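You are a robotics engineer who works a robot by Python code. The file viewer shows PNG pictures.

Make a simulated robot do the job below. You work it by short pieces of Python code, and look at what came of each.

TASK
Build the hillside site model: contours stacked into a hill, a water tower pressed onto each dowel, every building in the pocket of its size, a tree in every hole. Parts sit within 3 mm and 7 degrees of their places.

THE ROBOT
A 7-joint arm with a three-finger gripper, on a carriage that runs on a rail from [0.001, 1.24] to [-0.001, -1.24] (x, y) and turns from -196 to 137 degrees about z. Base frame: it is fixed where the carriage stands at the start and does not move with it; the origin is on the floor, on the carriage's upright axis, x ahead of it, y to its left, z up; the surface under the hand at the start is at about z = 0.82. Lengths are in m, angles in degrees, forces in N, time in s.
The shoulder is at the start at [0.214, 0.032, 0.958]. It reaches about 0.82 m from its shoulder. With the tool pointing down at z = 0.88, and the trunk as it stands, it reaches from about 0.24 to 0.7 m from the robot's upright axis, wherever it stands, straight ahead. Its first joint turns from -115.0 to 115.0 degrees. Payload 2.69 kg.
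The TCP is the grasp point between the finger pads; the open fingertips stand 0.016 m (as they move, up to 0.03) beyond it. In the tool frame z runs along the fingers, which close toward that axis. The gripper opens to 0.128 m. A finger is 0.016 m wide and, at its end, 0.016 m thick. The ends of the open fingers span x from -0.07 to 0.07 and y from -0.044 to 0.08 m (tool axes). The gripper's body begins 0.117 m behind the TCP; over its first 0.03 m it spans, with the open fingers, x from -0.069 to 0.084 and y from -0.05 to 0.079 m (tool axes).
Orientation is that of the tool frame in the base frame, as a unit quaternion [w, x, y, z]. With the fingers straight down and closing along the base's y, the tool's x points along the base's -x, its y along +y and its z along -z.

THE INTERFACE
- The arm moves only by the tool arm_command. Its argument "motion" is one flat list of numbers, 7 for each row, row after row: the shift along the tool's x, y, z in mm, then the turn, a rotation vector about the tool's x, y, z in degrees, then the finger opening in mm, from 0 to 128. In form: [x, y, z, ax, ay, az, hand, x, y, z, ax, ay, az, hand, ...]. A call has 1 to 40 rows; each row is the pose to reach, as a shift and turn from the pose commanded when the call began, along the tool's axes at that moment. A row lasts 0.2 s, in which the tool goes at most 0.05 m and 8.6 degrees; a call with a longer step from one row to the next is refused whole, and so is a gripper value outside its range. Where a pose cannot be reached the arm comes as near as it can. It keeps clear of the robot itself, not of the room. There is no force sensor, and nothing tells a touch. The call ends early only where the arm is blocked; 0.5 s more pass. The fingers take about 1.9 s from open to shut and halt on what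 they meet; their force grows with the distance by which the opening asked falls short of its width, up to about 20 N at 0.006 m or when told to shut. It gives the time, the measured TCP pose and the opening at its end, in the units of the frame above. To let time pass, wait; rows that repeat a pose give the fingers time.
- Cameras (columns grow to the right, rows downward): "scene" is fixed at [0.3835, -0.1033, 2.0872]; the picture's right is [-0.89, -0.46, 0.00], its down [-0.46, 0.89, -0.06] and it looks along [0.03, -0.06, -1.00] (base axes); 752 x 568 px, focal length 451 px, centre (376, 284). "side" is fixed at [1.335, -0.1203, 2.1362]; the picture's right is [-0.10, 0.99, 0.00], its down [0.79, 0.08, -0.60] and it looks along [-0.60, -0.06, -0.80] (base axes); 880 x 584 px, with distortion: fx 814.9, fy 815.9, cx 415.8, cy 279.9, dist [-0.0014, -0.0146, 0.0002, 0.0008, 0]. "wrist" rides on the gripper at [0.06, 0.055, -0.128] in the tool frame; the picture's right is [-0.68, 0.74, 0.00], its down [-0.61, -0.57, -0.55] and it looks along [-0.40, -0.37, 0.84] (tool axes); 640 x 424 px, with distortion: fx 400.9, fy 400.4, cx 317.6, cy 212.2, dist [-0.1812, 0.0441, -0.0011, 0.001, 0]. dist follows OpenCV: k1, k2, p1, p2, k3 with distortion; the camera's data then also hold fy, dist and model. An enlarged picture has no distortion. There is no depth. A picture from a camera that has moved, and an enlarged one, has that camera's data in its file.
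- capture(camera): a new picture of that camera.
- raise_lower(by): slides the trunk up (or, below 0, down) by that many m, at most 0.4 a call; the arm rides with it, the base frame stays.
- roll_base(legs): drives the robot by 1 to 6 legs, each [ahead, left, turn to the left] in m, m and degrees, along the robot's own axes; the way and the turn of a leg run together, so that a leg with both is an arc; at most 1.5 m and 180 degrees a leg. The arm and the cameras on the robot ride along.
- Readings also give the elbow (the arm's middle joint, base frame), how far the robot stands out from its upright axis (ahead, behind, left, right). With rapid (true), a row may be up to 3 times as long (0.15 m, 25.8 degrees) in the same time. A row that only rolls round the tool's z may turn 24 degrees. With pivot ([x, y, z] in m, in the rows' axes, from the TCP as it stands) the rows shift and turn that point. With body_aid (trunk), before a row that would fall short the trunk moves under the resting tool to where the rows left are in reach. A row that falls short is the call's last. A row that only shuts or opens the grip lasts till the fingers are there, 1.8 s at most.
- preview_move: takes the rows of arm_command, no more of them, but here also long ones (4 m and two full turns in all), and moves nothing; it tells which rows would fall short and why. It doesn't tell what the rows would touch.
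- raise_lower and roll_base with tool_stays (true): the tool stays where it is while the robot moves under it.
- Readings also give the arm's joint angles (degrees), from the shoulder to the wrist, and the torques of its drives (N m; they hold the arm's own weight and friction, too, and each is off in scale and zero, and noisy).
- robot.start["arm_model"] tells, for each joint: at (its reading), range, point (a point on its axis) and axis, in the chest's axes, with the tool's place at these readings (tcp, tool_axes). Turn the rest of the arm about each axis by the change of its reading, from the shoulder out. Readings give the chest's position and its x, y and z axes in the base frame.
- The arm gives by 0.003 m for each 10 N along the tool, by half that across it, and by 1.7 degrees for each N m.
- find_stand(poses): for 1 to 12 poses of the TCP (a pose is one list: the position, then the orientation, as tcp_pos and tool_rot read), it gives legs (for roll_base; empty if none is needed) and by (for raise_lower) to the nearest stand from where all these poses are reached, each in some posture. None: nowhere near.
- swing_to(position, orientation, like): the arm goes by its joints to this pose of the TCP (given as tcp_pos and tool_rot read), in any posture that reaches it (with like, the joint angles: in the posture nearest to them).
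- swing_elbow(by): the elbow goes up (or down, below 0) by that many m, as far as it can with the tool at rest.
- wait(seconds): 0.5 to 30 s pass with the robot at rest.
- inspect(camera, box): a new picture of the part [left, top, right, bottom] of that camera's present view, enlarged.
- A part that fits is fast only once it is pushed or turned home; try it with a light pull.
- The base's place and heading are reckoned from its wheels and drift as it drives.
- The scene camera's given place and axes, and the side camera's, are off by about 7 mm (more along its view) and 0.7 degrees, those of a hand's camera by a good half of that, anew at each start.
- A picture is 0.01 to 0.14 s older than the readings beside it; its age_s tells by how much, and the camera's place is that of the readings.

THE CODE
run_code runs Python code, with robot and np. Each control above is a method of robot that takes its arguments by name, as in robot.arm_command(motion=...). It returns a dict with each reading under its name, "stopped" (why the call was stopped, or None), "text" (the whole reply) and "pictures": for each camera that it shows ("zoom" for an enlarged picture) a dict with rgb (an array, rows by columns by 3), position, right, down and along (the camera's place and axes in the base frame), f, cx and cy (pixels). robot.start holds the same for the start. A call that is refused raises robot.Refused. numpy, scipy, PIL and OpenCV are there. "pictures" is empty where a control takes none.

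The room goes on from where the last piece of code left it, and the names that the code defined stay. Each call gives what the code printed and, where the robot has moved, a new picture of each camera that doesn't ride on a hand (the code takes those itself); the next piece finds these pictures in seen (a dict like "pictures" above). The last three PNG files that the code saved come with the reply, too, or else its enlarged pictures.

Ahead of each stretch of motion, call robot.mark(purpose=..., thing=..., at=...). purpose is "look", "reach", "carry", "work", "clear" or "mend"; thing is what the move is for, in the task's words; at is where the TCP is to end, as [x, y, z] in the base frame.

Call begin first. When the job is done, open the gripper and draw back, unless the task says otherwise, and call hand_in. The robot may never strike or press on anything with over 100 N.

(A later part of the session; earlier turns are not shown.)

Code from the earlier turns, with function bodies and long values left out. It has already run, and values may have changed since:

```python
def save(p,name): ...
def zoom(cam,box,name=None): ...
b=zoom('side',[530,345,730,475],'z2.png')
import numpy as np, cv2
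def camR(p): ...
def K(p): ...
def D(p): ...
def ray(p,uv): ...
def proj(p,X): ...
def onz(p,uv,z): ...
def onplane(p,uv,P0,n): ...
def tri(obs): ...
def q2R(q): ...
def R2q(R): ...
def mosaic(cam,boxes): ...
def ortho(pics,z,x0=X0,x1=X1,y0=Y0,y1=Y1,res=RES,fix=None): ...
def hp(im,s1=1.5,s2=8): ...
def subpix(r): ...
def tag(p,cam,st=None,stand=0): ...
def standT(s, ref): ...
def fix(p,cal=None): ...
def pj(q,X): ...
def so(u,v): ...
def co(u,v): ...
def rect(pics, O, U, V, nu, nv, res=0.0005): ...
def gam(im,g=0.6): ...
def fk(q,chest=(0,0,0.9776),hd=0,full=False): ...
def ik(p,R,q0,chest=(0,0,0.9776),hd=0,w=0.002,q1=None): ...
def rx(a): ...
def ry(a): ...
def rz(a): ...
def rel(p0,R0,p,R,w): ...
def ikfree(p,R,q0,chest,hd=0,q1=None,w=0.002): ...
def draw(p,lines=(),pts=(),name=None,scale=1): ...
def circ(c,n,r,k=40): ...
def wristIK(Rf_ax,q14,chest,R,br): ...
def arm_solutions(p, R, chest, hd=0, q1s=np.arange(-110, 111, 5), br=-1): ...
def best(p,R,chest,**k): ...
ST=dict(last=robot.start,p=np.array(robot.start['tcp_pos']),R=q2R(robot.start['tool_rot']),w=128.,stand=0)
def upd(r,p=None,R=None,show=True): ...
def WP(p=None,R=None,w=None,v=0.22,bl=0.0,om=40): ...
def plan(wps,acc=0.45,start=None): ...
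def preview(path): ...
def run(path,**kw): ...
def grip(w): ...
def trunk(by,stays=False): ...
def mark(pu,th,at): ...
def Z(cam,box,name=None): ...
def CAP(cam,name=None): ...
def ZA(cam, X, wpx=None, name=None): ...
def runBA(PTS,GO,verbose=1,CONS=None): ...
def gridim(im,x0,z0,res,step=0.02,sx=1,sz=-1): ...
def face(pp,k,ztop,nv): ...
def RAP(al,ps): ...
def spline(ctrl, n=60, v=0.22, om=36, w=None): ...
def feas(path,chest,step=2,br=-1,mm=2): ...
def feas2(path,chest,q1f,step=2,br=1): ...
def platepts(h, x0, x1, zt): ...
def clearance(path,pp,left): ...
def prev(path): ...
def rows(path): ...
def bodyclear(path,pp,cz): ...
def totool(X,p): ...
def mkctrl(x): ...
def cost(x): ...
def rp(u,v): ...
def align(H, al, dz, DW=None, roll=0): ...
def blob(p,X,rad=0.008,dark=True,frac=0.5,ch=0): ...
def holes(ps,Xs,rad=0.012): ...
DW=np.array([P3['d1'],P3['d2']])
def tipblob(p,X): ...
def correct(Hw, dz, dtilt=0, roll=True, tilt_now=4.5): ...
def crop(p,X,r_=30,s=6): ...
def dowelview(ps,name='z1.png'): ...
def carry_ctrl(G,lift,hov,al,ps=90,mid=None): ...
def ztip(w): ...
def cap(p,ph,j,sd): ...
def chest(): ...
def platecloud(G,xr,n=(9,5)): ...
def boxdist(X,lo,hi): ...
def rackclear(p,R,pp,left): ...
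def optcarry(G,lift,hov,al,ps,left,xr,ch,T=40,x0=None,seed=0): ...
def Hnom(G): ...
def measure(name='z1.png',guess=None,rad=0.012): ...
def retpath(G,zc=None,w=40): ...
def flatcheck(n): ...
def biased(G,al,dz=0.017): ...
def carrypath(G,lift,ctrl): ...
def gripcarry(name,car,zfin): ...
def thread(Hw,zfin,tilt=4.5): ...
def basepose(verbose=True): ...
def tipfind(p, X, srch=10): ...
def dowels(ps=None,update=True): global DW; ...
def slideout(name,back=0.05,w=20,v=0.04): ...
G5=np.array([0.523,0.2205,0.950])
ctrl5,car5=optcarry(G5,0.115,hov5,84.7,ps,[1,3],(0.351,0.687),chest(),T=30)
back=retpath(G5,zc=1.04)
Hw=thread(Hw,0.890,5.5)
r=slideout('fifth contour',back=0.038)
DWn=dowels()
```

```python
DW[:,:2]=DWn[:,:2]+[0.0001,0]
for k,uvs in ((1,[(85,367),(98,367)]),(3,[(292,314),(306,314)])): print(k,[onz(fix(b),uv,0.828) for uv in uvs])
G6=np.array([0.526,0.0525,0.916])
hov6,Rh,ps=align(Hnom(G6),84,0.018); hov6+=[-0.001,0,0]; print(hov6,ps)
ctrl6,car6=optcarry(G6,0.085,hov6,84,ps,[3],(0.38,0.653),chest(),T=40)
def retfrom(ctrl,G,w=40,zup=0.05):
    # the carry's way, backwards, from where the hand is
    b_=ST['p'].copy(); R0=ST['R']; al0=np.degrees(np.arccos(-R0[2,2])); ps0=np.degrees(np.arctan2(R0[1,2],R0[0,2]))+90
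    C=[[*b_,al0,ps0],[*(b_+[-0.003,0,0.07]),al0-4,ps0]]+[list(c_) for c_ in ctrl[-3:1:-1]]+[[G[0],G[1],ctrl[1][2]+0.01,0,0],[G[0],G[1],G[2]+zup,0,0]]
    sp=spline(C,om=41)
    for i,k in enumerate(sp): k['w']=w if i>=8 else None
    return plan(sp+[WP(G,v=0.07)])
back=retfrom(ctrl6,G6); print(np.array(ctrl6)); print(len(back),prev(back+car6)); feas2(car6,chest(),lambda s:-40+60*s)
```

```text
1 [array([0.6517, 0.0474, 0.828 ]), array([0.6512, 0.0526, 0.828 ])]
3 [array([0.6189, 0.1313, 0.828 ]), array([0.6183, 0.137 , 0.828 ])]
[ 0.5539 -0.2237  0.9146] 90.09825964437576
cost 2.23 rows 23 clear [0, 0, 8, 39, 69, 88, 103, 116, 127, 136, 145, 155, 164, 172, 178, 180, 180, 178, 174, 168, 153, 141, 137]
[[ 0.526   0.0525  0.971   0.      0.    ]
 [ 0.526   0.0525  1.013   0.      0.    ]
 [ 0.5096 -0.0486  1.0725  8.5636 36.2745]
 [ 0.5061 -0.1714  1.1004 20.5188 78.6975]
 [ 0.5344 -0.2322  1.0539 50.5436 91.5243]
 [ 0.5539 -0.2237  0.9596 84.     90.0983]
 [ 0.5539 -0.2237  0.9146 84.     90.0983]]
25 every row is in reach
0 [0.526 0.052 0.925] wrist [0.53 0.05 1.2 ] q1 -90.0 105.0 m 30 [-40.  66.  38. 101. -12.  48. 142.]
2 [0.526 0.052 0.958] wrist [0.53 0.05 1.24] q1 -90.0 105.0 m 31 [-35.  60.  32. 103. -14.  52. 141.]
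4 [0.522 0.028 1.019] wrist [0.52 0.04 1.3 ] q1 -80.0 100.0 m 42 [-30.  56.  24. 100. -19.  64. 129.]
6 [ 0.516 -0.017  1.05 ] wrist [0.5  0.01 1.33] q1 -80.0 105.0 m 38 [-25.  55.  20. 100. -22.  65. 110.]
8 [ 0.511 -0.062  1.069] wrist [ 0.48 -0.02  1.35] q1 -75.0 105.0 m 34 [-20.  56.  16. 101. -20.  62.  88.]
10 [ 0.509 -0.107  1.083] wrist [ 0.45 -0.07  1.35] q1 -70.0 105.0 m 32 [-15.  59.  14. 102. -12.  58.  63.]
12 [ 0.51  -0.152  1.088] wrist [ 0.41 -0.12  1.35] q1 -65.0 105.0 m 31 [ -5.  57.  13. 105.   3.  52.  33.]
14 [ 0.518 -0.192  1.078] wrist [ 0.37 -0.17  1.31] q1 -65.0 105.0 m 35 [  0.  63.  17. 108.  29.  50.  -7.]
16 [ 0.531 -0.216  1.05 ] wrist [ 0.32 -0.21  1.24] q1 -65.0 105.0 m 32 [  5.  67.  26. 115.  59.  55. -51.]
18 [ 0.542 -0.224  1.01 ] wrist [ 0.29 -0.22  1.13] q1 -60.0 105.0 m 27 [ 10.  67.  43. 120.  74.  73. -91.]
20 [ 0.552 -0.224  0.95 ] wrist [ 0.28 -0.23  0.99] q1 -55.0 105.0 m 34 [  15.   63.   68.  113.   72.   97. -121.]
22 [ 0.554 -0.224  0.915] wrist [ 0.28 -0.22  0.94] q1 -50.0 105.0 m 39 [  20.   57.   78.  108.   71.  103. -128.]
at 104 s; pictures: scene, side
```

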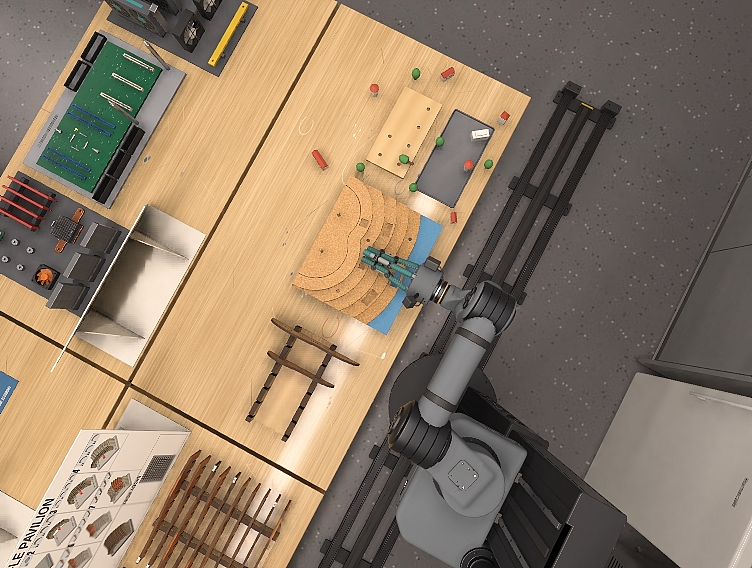

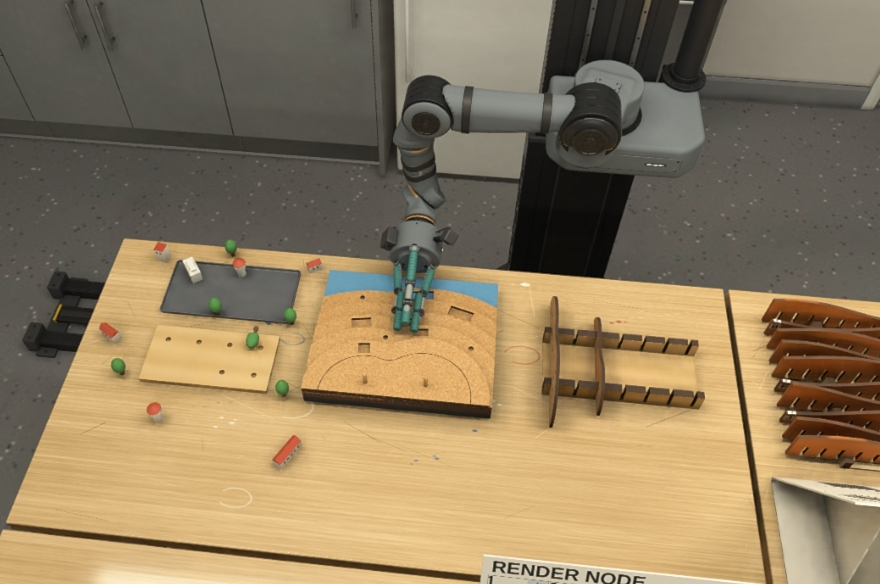

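```python
print([np.round(p,3).tolist() for p,R,w in back[-8:]])
mark('reach','sixth contour',G6); r=run(back)
k1=CAP('wrist','z2.png')
if not r['stopped']: Hw=gripcarry('sixth contour',car6,0.893)
```

```text
[[0.52, 0.012, 1.037], [0.523, 0.034, 1.017], [0.526, 0.05, 0.986], [0.526, 0.053, 0.965], [0.526, 0.053, 0.951], [0.526, 0.053, 0.938], [0.526, 0.053, 0.924], [0.526, 0.053, 0.916]]
t 109.1 stopped None tcp [0.5264 0.0529 0.9164] err mm [0.4 0.4 0.4] deg [ 0.23 -0.    0.11] w 0.0401 
  q [-30.8, 54.8, 36.3, 107.8, -10.6, 41.6, 145.0] tq [-0.67, 0.66, -12.98, -3.84, 0.09, -0.04, 0.06] chest [-0.0003, 0.1195, 1.1537]
t 110.1 stopped None tcp [0.5263 0.0533 0.9161] err mm [0.3 0.8 0.1] deg [ 0.23 -0.11 -0.  ] w 0.0131 
  q [-30.9, 54.9, 36.4, 107.9, -10.5, 41.5, 145.0] tq [0.44, 0.21, -13.36, -4.48, -0.05, -0.06, -0.05] chest [-0.0003, 0.1196, 1.1536]
t 115.1 stopped None tcp [ 0.5535 -0.2228  0.9144] err mm [-0.4  0.9 -0.2] deg [-0.3   0.13 -0.37] w 0.0131 
  q [13.0, 65.5, 78.4, 104.1, 70.4, 101.8, -124.2] tq [-0.74, 0.59, -14.88, -1.06, 0.0, 1.56, 0.06] chest [0.0012, 0.1187, 1.1543]
hole [ 0.6182 -0.2884  0.9141] [0.0, 0.0] dia [np.float64(8.4), np.float64(8.38)]
hole [ 0.6133 -0.1802  0.9139] [0.0, 0.0] dia [np.float64(8.34), np.float64(8.36)]
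offset mm [[0.2, -2.06, 18.29], [0.24, -2.02, 18.26]]
at 115 s; pictures: scene, side, z2.png, z1.png
```

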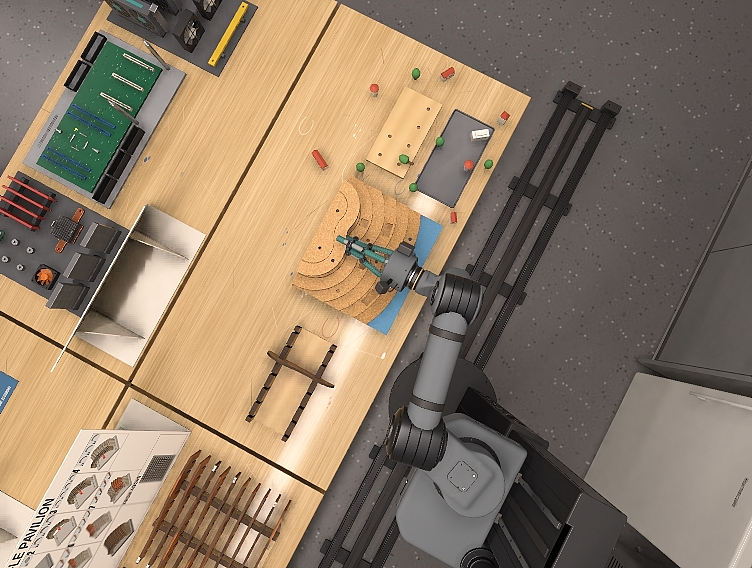

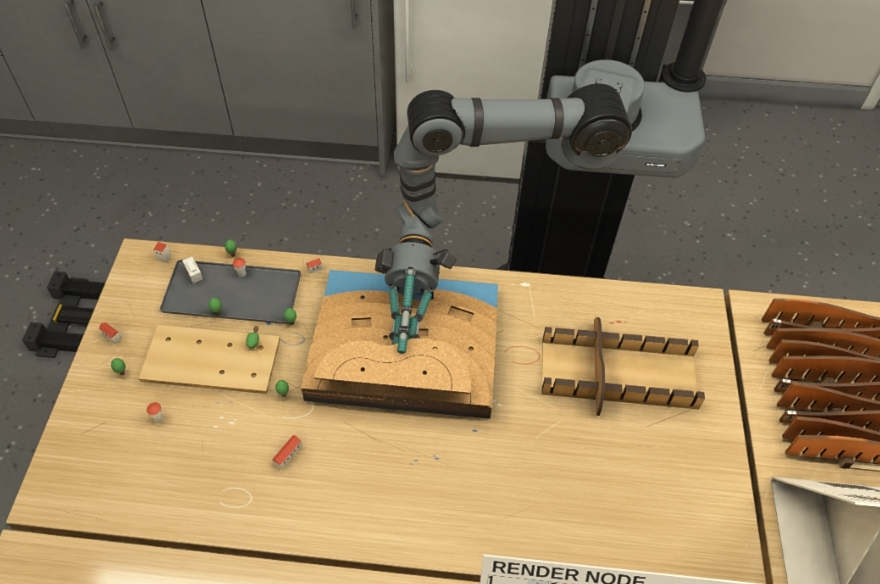

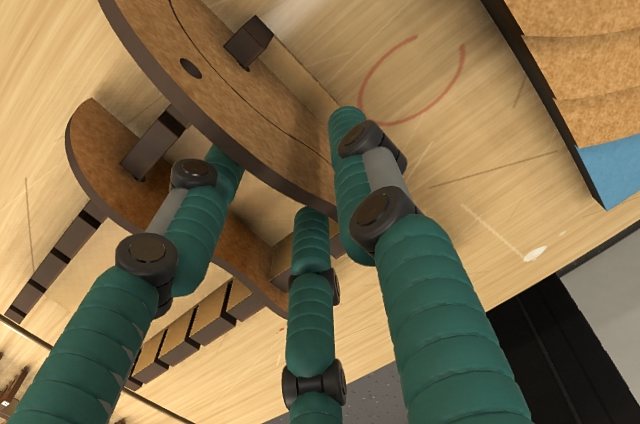

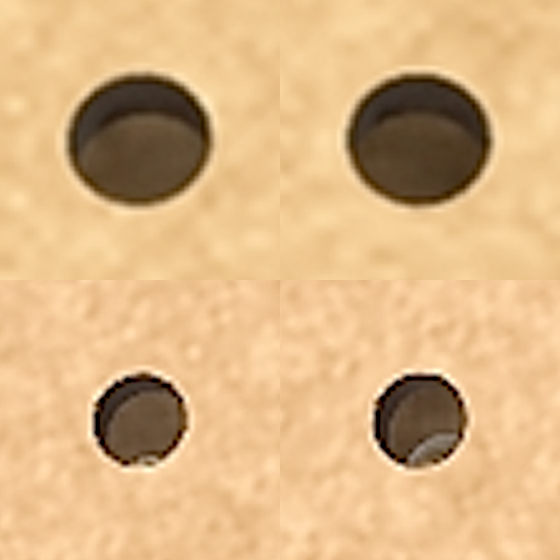

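```python
def thread(Hw,zfin,tilt=4.5):
    p_,R_=correct(Hw,0.007,tilt_now=tilt)
    r=run(plan([WP(p_,R_,v=0.03)]))
    Hw=measure(guess=DW+[0,0,0.007]); off=(Hw-DW)
    if np.abs(off[:,:2]).max()>0.002: print('too far off'); return Hw
    p_,R_=correct(Hw,off[:,2].mean()-0.002,roll=False)
    r=run(plan([WP(p_,R_,v=0.012,bl=0.001),WP([p_[0],p_[1],zfin],v=0.015)]))
    ZA('side',DW.mean(0)-[0.03,0,0.02],160,name='z2.png'); CAP('wrist','z3.png')
    return Hw
Hw=thread(Hw,0.8925,6.2)
```

```text
yaw 0.02 roll 0.38 shift [ -0.22   2.04 -11.28]
t 116.2 stopped None tcp [ 0.5539 -0.2217  0.902 ] err mm [ 0.2 -0.  -1.3] deg [ 0.14  0.25 -0.2 ] w 0.0131 
  q [13.3, 65.1, 80.5, 102.6, 70.3, 101.8, -124.2] tq [-0.6, 0.4, -14.96, -0.99, -0.01, 1.55, -0.01] chest [0.0013, 0.1188, 1.1542]
hole [ 0.6179 -0.2862  0.9021] [0.0, 0.0] dia [np.float64(8.5), np.float64(8.3)]
hole [ 0.6127 -0.178   0.9031] [0.0, 0.0] dia [np.float64(8.46), np.float64(8.38)]
offset mm [[-0.13, 0.1, 6.29], [-0.34, 0.12, 7.5]]
yaw -0.11 roll 0 shift [ 0.23 -0.11 -2.  ]
t 117.4 stopped None tcp [ 0.5528 -0.2218  0.8937] err mm [-1.1 -0.1  1.2] deg [ 0.02  0.13 -0.08] w 0.0131 
  q [13.5, 64.7, 82.6, 100.8, 70.4, 102.1, -124.7] tq [0.06, -0.11, -14.71, -1.05, -0.13, 1.38, 0.08] chest [0.0012, 0.1188, 1.1542]
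at 117 s; pictures: scene, side, z1.png, z2.png, z3.png
```

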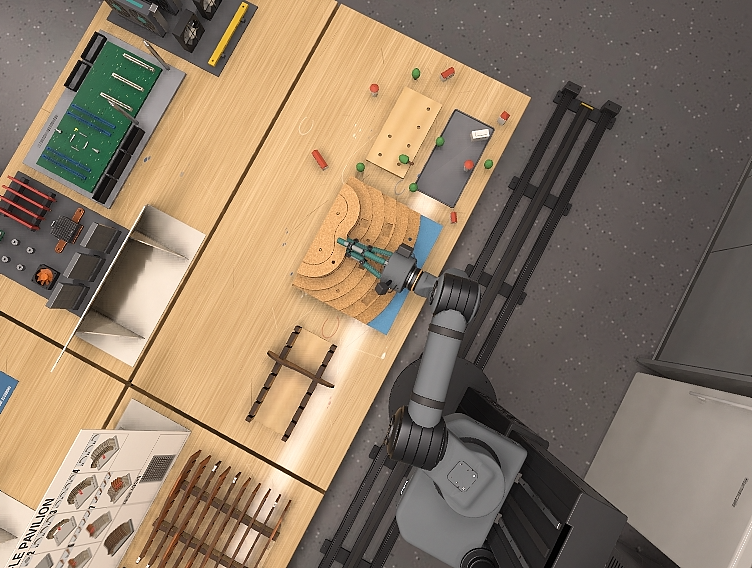

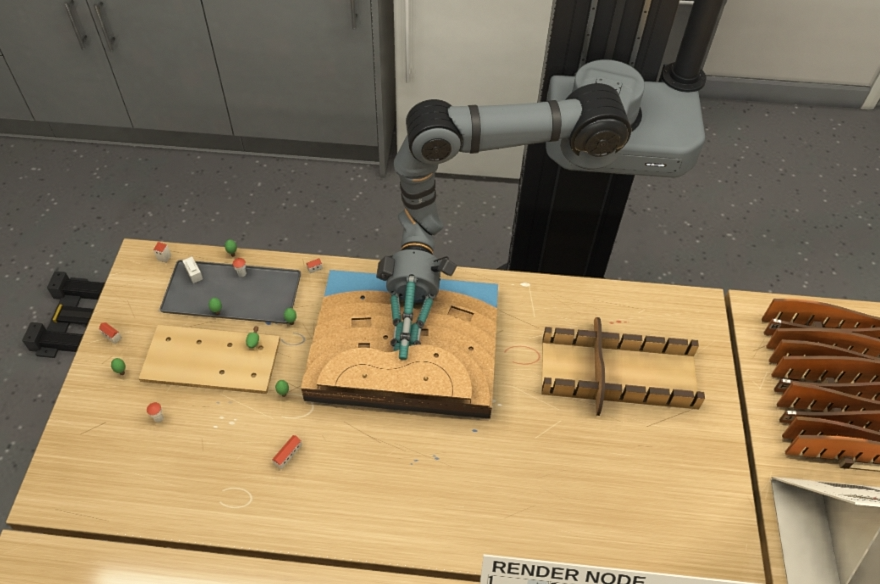

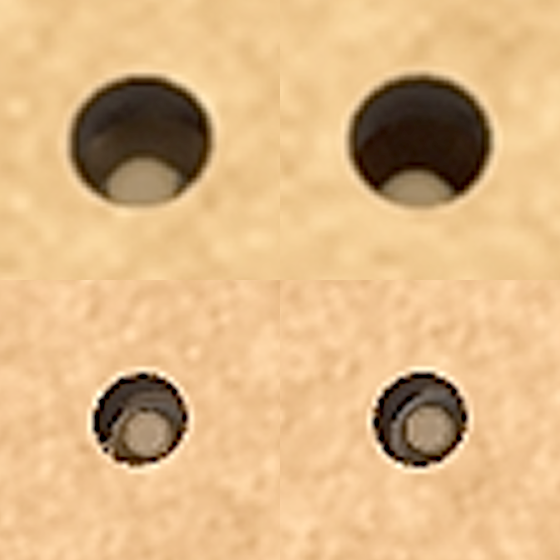

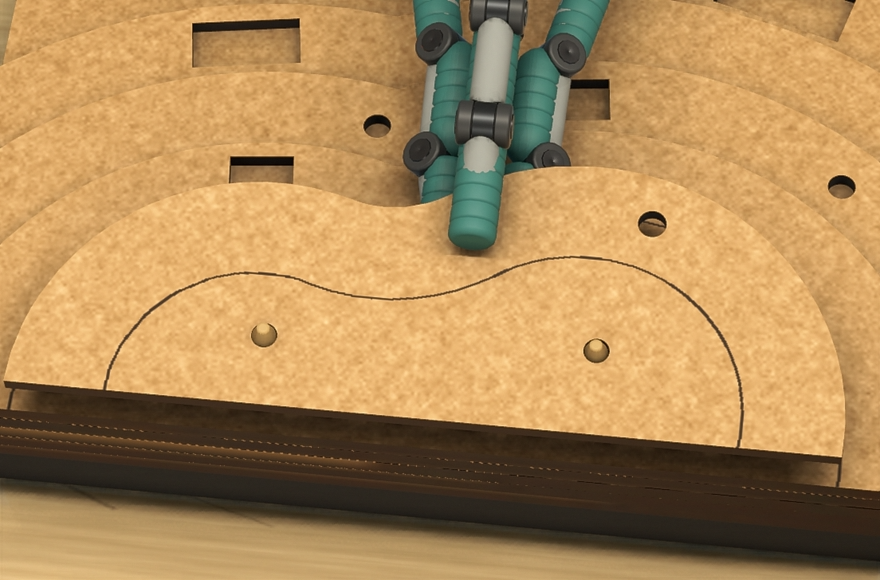

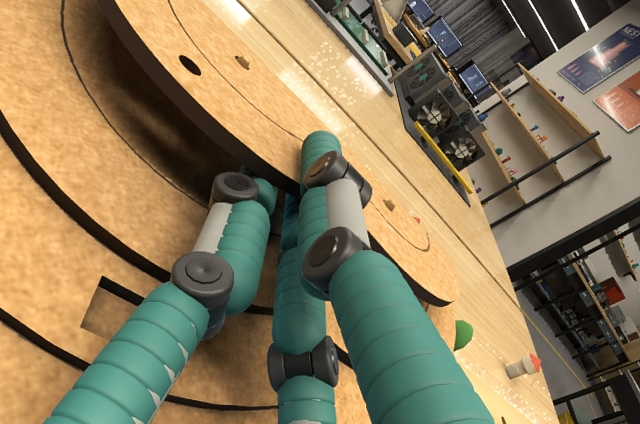

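```python
r=slideout('sixth contour',back=0.036,v=0.035)
DWn=dowels(); c1=ZA('side',DW.mean(0)-[0.03,0,0.02],160,name='z2.png'); CAP('wrist','z3.png');
```

```text
t 117.9 stopped None tcp [ 0.5529 -0.2219  0.8936] err mm [-1.  -0.2  1.1] deg [ 0.13  0.14 -0.21] w 0.0197 
  q [13.5, 64.7, 82.5, 100.9, 70.5, 102.0, -124.7] tq [0.02, -0.1, -14.71, -1.23, -0.21, 1.55, 0.08] chest [0.0012, 0.1188, 1.1542]
t 119.4 stopped None tcp [ 0.518  -0.2205  0.8921] err mm [ 0.1  1.2 -0.4] deg [ 0.01  0.14 -0.31] w 0.0197 
  q [15.5, 69.0, 82.4, 103.7, 64.6, 101.9, -127.3] tq [0.03, -0.23, -14.05, -0.97, -0.3, 1.39, 0.07] chest [0.0011, 0.1188, 1.1542]
dowel [ 0.6179 -0.2863  0.8954] [0.0, 0.0] moved [-0.16  0.01 -0.35]
dowel [ 0.6129 -0.1781  0.8953] [0.0, 0.0] moved [-0.16  0.04 -0.35]
at 119 s; pictures: scene, side, z1.png, z2.png, z3.png
```

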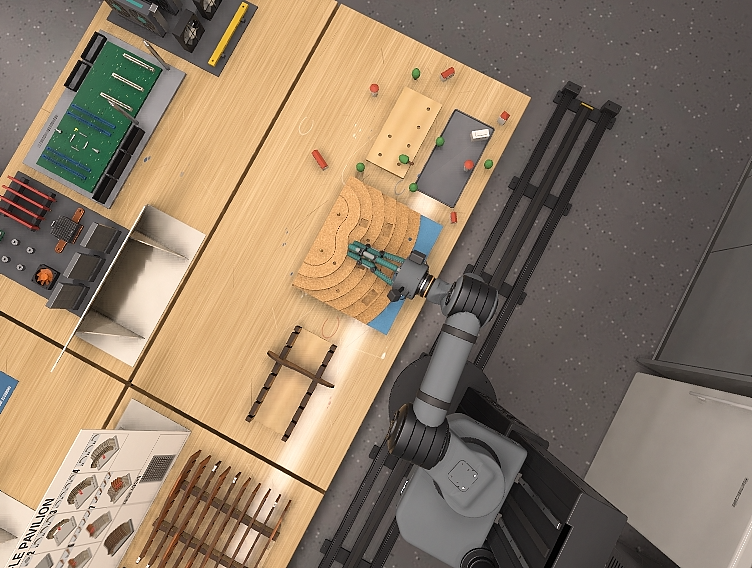

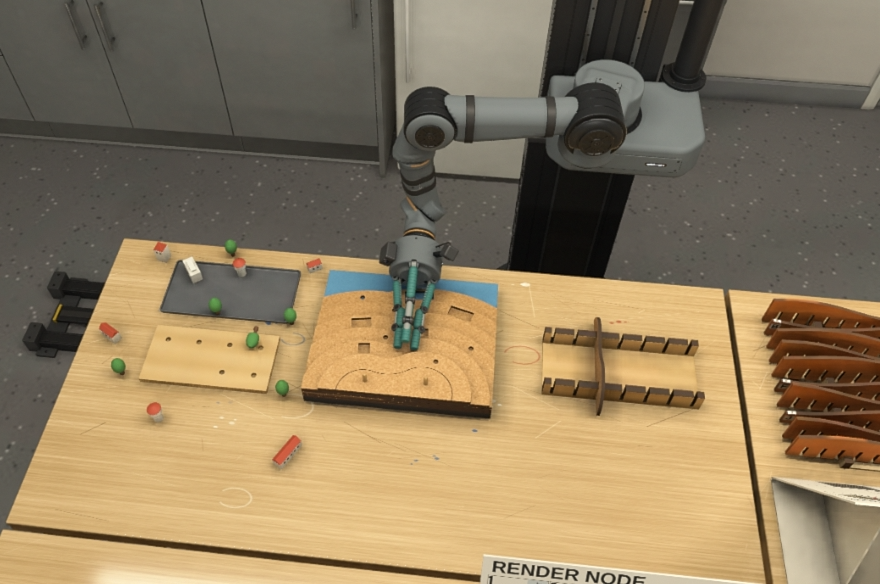

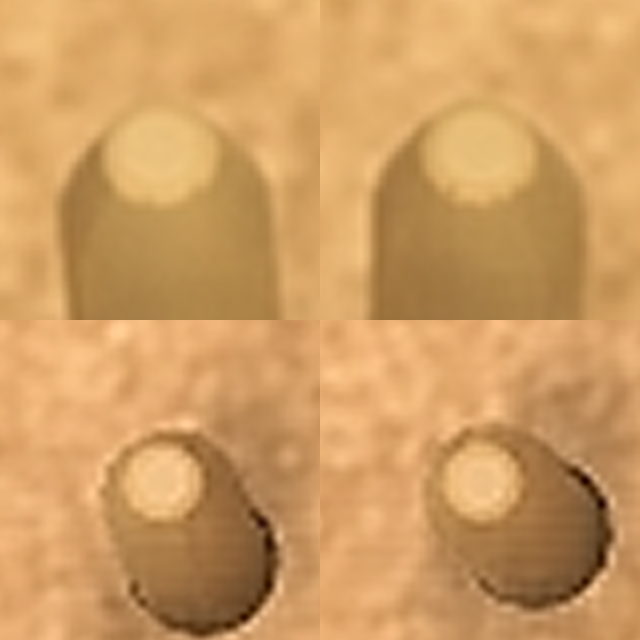

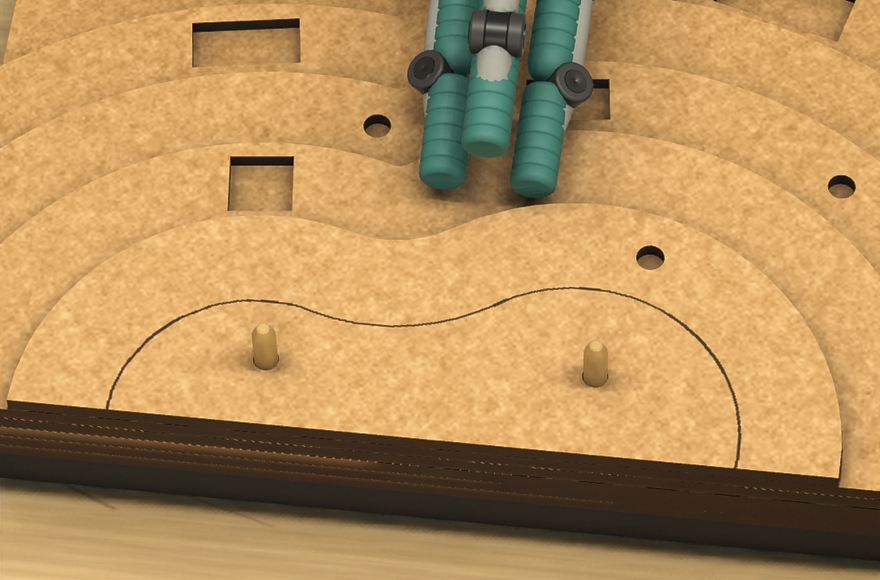

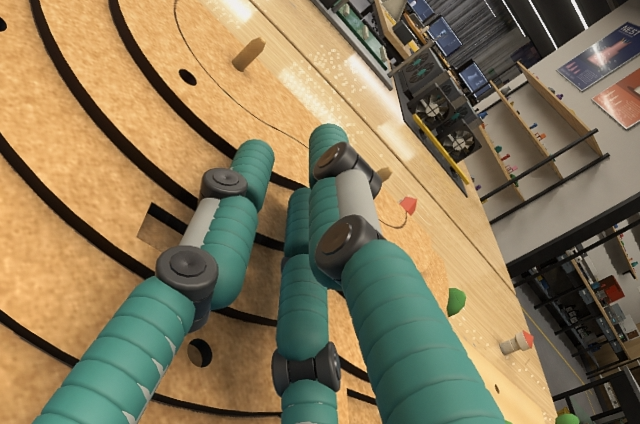

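```python
DW[:,:2]=DWn[:,:2]+[0.0001,0]
G7=np.array([0.521,0.1365,0.8815])
hov7,Rh,ps=align(Hnom(G7),80,0.018); hov7+=[-0.001,0.001,0]; print(hov7,ps)
ctrl7,car7=optcarry(G7,0.09,hov7,80,ps,[],(0.413,0.62),chest(),T=40)
back=retfrom(ctrl7,G7); print(np.array(ctrl7)); print(len(back),prev(back+car7)); feas2(car7,chest(),lambda s:-40+60*s)
print([np.round(p,3).tolist() for p,R,w in back[-8:]])
```

```text
[ 0.588  -0.2276  0.9128] 90.12274700448492
cost 2.33 rows 23 clear [0, 0, 8, 38, 72, 95, 112, 126, 140, 155, 168, 178, 189, 200, 210, 216, 218, 215, 209, 199, 183, 171, 167]
[[ 0.521   0.1365  0.9415  0.      0.    ]
 [ 0.521   0.1365  0.9835  0.      0.    ]
 [ 0.5639 -0.0018  1.0616  6.8621 36.9973]
 [ 0.5927 -0.165   1.0813 19.9268 75.6674]
 [ 0.5972 -0.2535  1.0429 45.0721 94.564 ]
 [ 0.588  -0.2276  0.9578 80.     90.1227]
 [ 0.588  -0.2276  0.9128 80.     90.1227]]
25 every row is in reach
0 [0.521 0.136 0.89 ] wrist [0.52 0.14 1.17] q1 -105.0 55.0 m 14 [-40.  54.  38. 113.  -9.  34. 158.]
2 [0.521 0.136 0.923] wrist [0.52 0.14 1.2 ] q1 -105.0 -10.0 m 14 [-35.  47.  32. 115. -10.  38. 158.]
4 [0.529 0.11  0.988] wrist [0.53 0.12 1.27] q1 -95.0 95.0 m 26 [-30.  44.  24. 110. -16.  54. 146.]
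6 [0.546 0.049 1.027] wrist [0.54 0.07 1.31] q1 -80.0 95.0 m 40 [-25.  44.  22. 102. -21.  62. 124.]
8 [ 0.562 -0.012  1.052] wrist [0.54 0.02 1.33] q1 -70.0 95.0 m 40 [-20.  45.  22.  96. -22.  64. 101.]
10 [ 0.576 -0.076  1.067] wrist [ 0.52 -0.04  1.34] q1 -60.0 100.0 m 41 [-15.  47.  23.  92. -17.  61.  77.]
12 [ 0.587 -0.138  1.072] wrist [ 0.5  -0.1   1.34] q1 -50.0 105.0 m 40 [-5. 45. 22. 94. -5. 53. 51.]
14 [ 0.593 -0.194  1.064] wrist [ 0.45 -0.17  1.31] q1 -45.0 105.0 m 44 [ 0. 51. 26. 95. 20. 47. 14.]
16 [ 0.595 -0.228  1.039] wrist [ 0.4  -0.22  1.24] q1 -45.0 105.0 m 45 [  5.  56.  33. 102.  53.  49. -34.]
18 [ 0.592 -0.235  1.003] wrist [ 0.35 -0.24  1.14] q1 -50.0 105.0 m 37 [ 10.  58.  44. 110.  77.  64. -78.]
20 [ 0.589 -0.23   0.948] wrist [ 0.32 -0.23  1.01] q1 -50.0 105.0 m 36 [  15.   57.   65.  111.   81.   90. -113.]
22 [ 0.588 -0.228  0.913] wrist [ 0.31 -0.23  0.96] q1 -45.0 105.0 m 39 [  20.   51.   75.  108.   80.   97. -122.]
[[0.536, 0.086, 1.011], [0.527, 0.116, 0.985], [0.522, 0.134, 0.952], [0.521, 0.137, 0.931], [0.521, 0.137, 0.917], [0.521, 0.137, 0.904], [0.521, 0.137, 0.89], [0.521, 0.137, 0.881]]
at 119 s; pictures: scene, side
```

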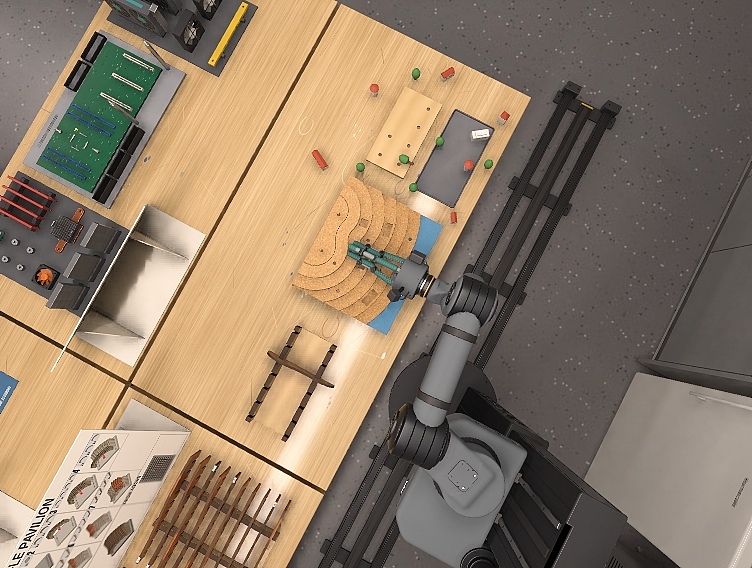

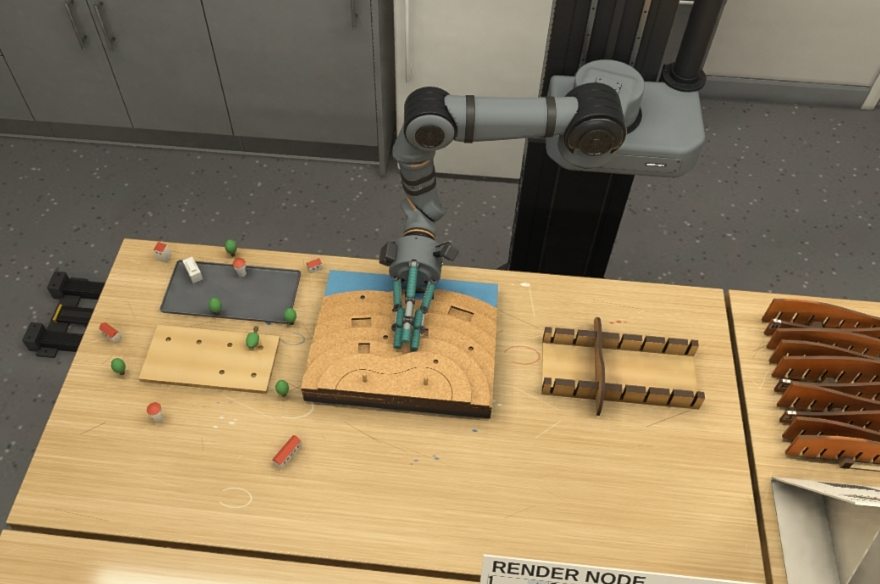

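```python
mark('reach','top contour',G7); r=run(back)
k1=CAP('wrist','z2.png')
if not r['stopped']: Hw=gripcarry('top contour',car7,0.897)
```

```text
t 124.8 stopped None tcp [0.5219 0.1374 0.8828] err mm [0.9 0.9 1.3] deg [ 0.11  0.11 -0.  ] w 0.0396 
  q [-36.4, 49.3, 39.3, 114.4, -7.7, 30.6, 159.3] tq [-0.64, 0.55, -13.37, -3.08, 0.05, -0.05, 0.04] chest [0.0013, 0.1188, 1.1543]
t 125.7 stopped None tcp [0.5218 0.1375 0.8827] err mm [0.8 1.  1.2] deg [ 0.11  0.11 -0.11] w 0.0132 
  q [-36.4, 49.3, 39.3, 114.4, -7.6, 30.6, 159.3] tq [0.03, 0.32, -13.22, -3.55, -0.05, -0.12, -0.03] chest [0.0012, 0.1189, 1.1542]
t 130.8 stopped None tcp [ 0.588  -0.2268  0.9129] err mm [-0.   0.8  0.1] deg [-0.06 -0.19 -0.17] w 0.0132 
  q [16.3, 55.2, 75.1, 105.5, 79.4, 96.2, -119.7] tq [-0.62, 0.28, -14.98, -1.48, 0.07, 1.56, 0.07] chest [0.0012, 0.1189, 1.1543]
hole [ 0.6174 -0.2862  0.9154] [0.1, 0.1] dia [np.float64(8.33), np.float64(8.37)]
hole [ 0.6117 -0.1782  0.9145] [0.1, 0.1] dia [np.float64(8.35), np.float64(8.33)]
offset mm [[-0.61, 0.12, 19.6], [-1.3, -0.07, 18.82]]
at 131 s; pictures: scene, side, z2.png, z1.png
```

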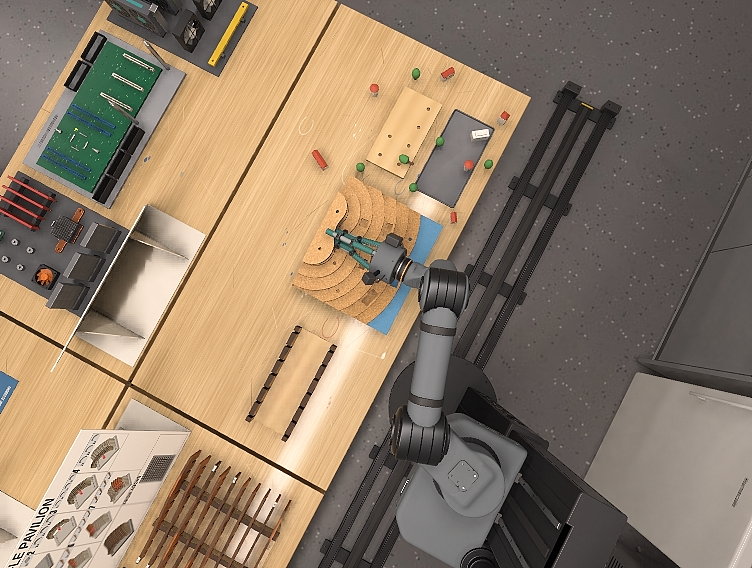

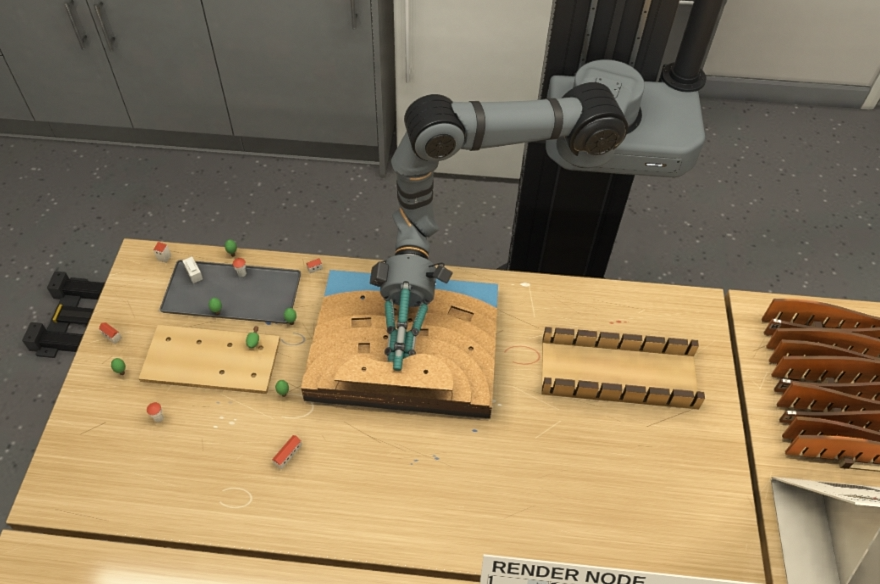

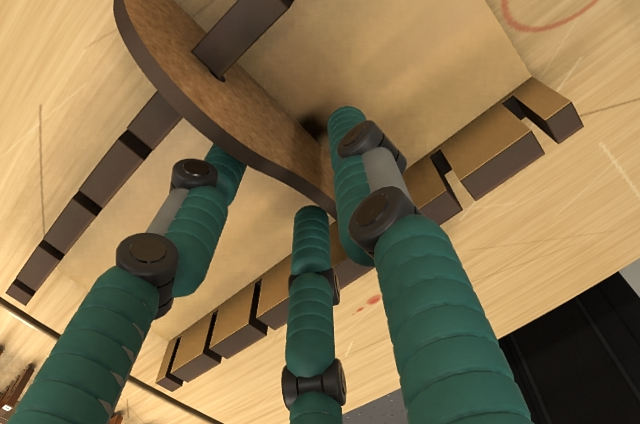

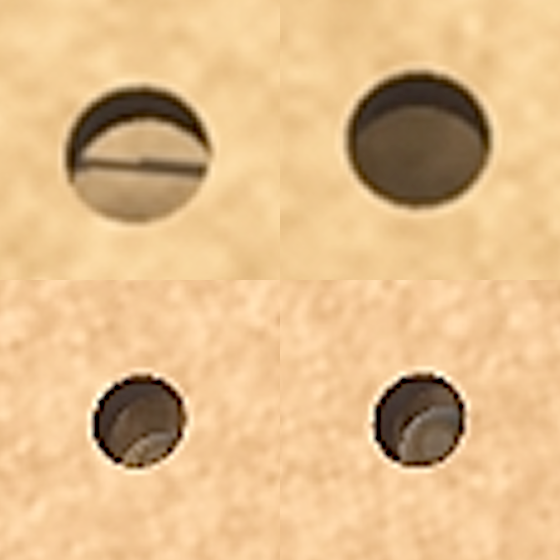

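```python
mid=DW.mean(0)+[0,0,0.005]; ps=[ZA('side',mid),ZA('scene',mid)]
uv=pj(fix(ps[0]),Hw[0])[0]+[-0.4,2.8]; Hw[0],e=tri([(fix(ps[0]),uv),(fix(ps[1]),blob(ps[1],Hw[0],0.012)[0])]); print((Hw-DW)*1000,e)
p_,R_=correct(Hw,0.0068,tilt_now=0)
p_=p_+[0.0009,0,0]
r=run(plan([WP(p_,R_,v=0.025)]))
Hw=measure(guess=DW+[0,0,0.007]); CAP('wrist','z3.png');
```

```text
[[-0.3671  0.0209 18.3785]
 [-1.2978 -0.0695 18.8198]] [0.1, 0.1]
yaw -0.49 roll -0.16 shift [  0.83   0.02 -11.8 ]
t 131.7 stopped None tcp [ 0.5906 -0.2269  0.9018] err mm [0.8 0.5 0.8] deg [ 0.18 -0.19 -0.03] w 0.0132 
  q [16.2, 54.9, 77.3, 103.8, 80.3, 96.4, -120.2] tq [-0.09, -0.23, -14.98, -1.35, 0.05, 1.53, 0.07] chest [0.0012, 0.1187, 1.1542]
hole [ 0.6196 -0.2863  0.9025] [0.0, 0.0] dia [np.float64(8.38), np.float64(8.4)]
hole [ 0.6145 -0.1781  0.9029] [0.0, 0.0] dia [np.float64(8.35), np.float64(8.4)]
offset mm [[1.56, 0.03, 6.72], [1.47, 0.02, 7.28]]
at 132 s; pictures: scene, side, z1.png, z3.png
```

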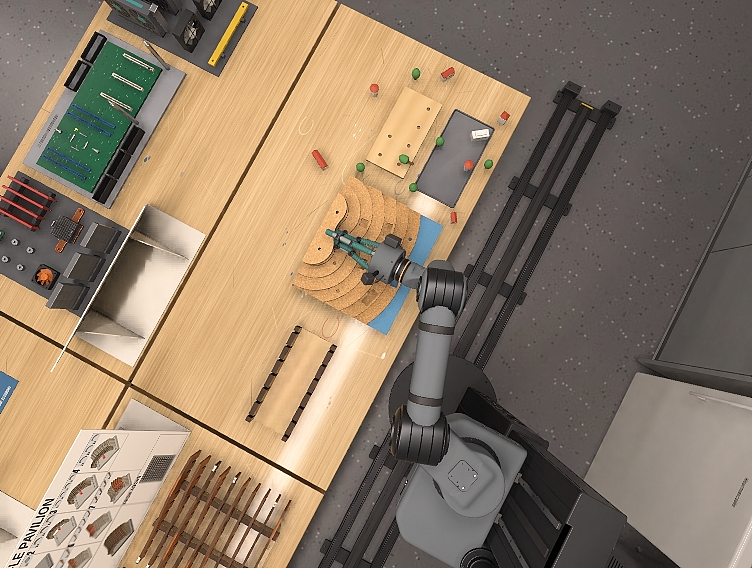

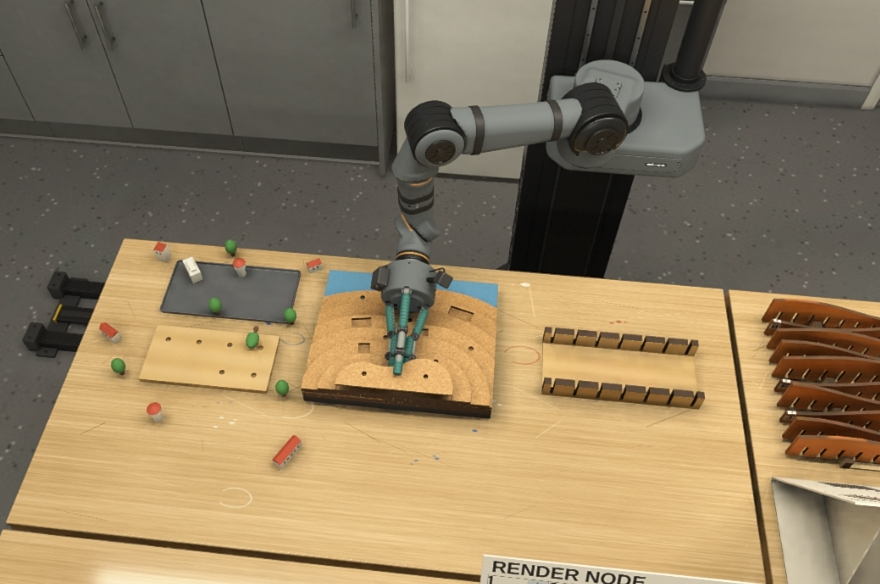

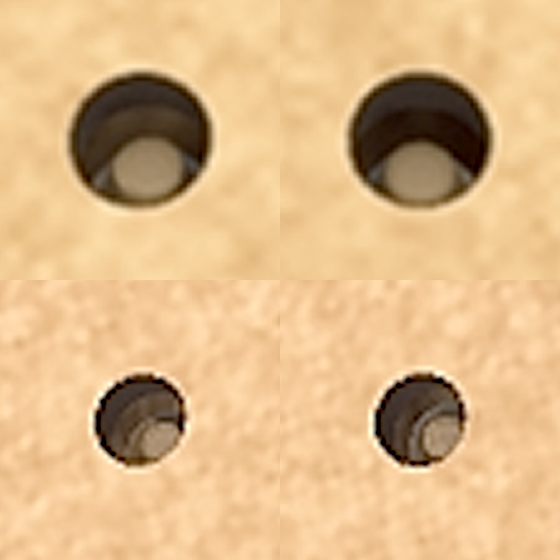

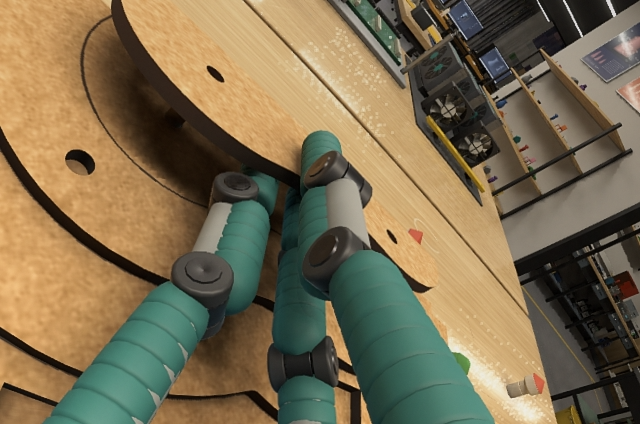

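```python
r=run(plan([WP(ST['p']+[-0.0005,0,-0.0042],v=0.01)]))
Hw=measure(guess=DW+[0,0,0.003]); ZA('wrist',ST['p']+ST['R']@[0.01,-0.01,0.0],260,'z3.png');
```

```text
t 132.7 stopped None tcp [ 0.5897 -0.2276  0.8971] err mm [ 0.4 -0.2  0.3] deg [ 0.19 -0.08  0.08] w 0.0132 
  q [16.4, 54.8, 78.3, 102.9, 80.1, 96.5, -120.4] tq [0.06, 0.27, -14.89, -1.67, 0.14, 1.65, 0.01] chest [0.0011, 0.1189, 1.1542]
hole [ 0.619  -0.2871  0.8986] [0.0, 0.0] dia [np.float64(8.4), np.float64(8.12)]
hole [ 0.6138 -0.1789  0.8987] [0.1, 0.1] dia [np.float64(8.34), np.float64(8.34)]
offset mm [[0.99, -0.78, 2.79], [0.77, -0.79, 3.07]]
at 133 s; pictures: scene, side, z1.png, z3.png
```

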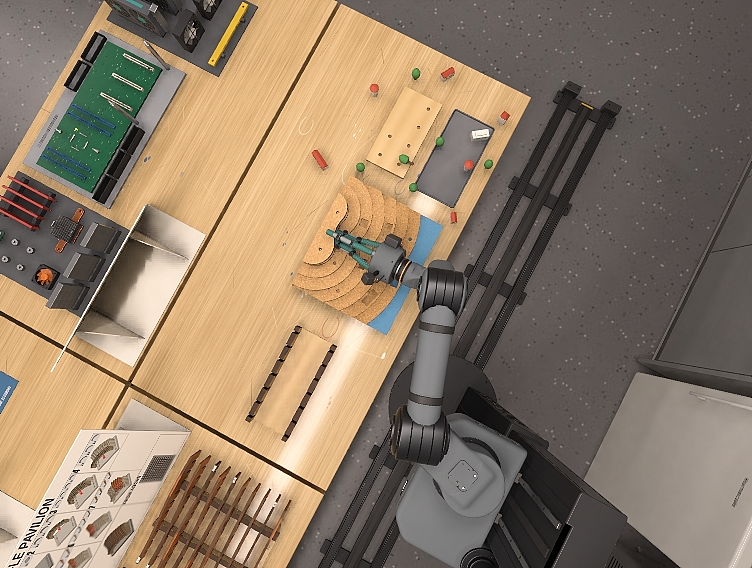

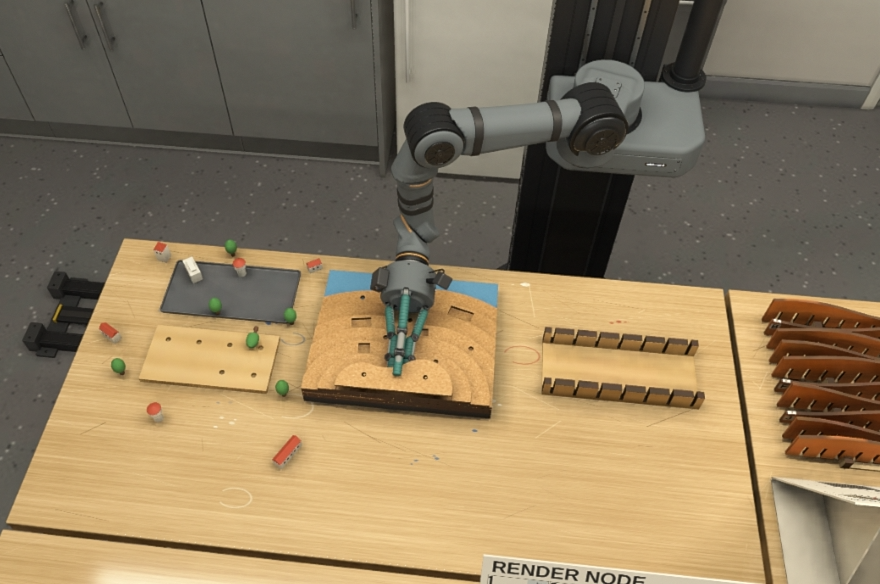

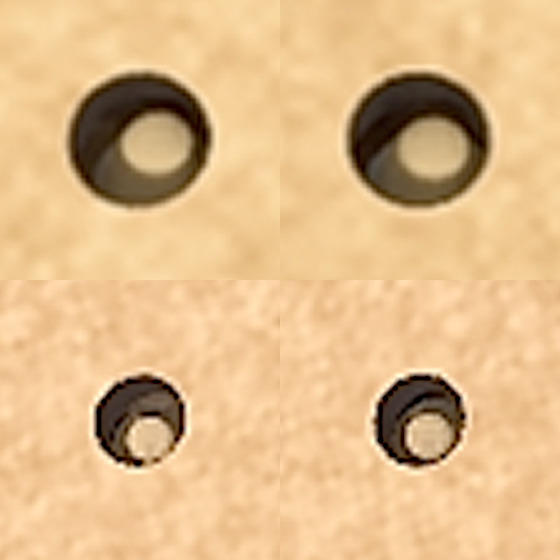

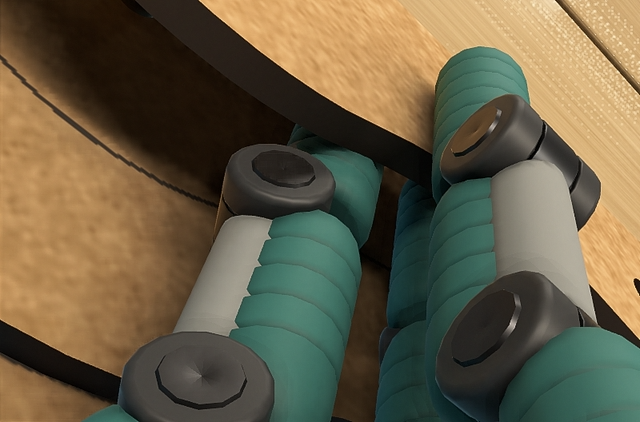

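```python
p0=ST['p'].copy(); mark('clear','top contour',p0+[-0.036,0,0]); r=grip(18)
Hw=measure(guess=DW+[0,0,0.002]); c1=ZA('side',DW.mean(0)-[0.02,0,0.01],150,name='z2.png'); CAP('wrist','z3.png');
```

```text
t 133.3 stopped None tcp [ 0.5896 -0.2279  0.8972] err mm [ 0.3 -0.5  0.4] deg [ 0.23 -0.02 -0.1 ] w 0.0174 
  q [16.4, 54.8, 78.2, 103.0, 80.1, 96.5, -120.5] tq [-0.44, 0.08, -14.44, -1.35, -0.11, 1.53, -0.01] chest [0.0011, 0.1188, 1.1542]
hole [ 0.6203 -0.286   0.8965] [0.0, 0.0] dia [np.float64(8.46), np.float64(8.26)]
hole [ 0.6162 -0.1778  0.8983] [0.0, 0.0] dia [np.float64(8.37), np.float64(8.58)]
offset mm [[2.35, 0.3, 0.67], [3.15, 0.29, 2.63]]
at 133 s; pictures: scene, side, z1.png, z2.png, z3.png
```

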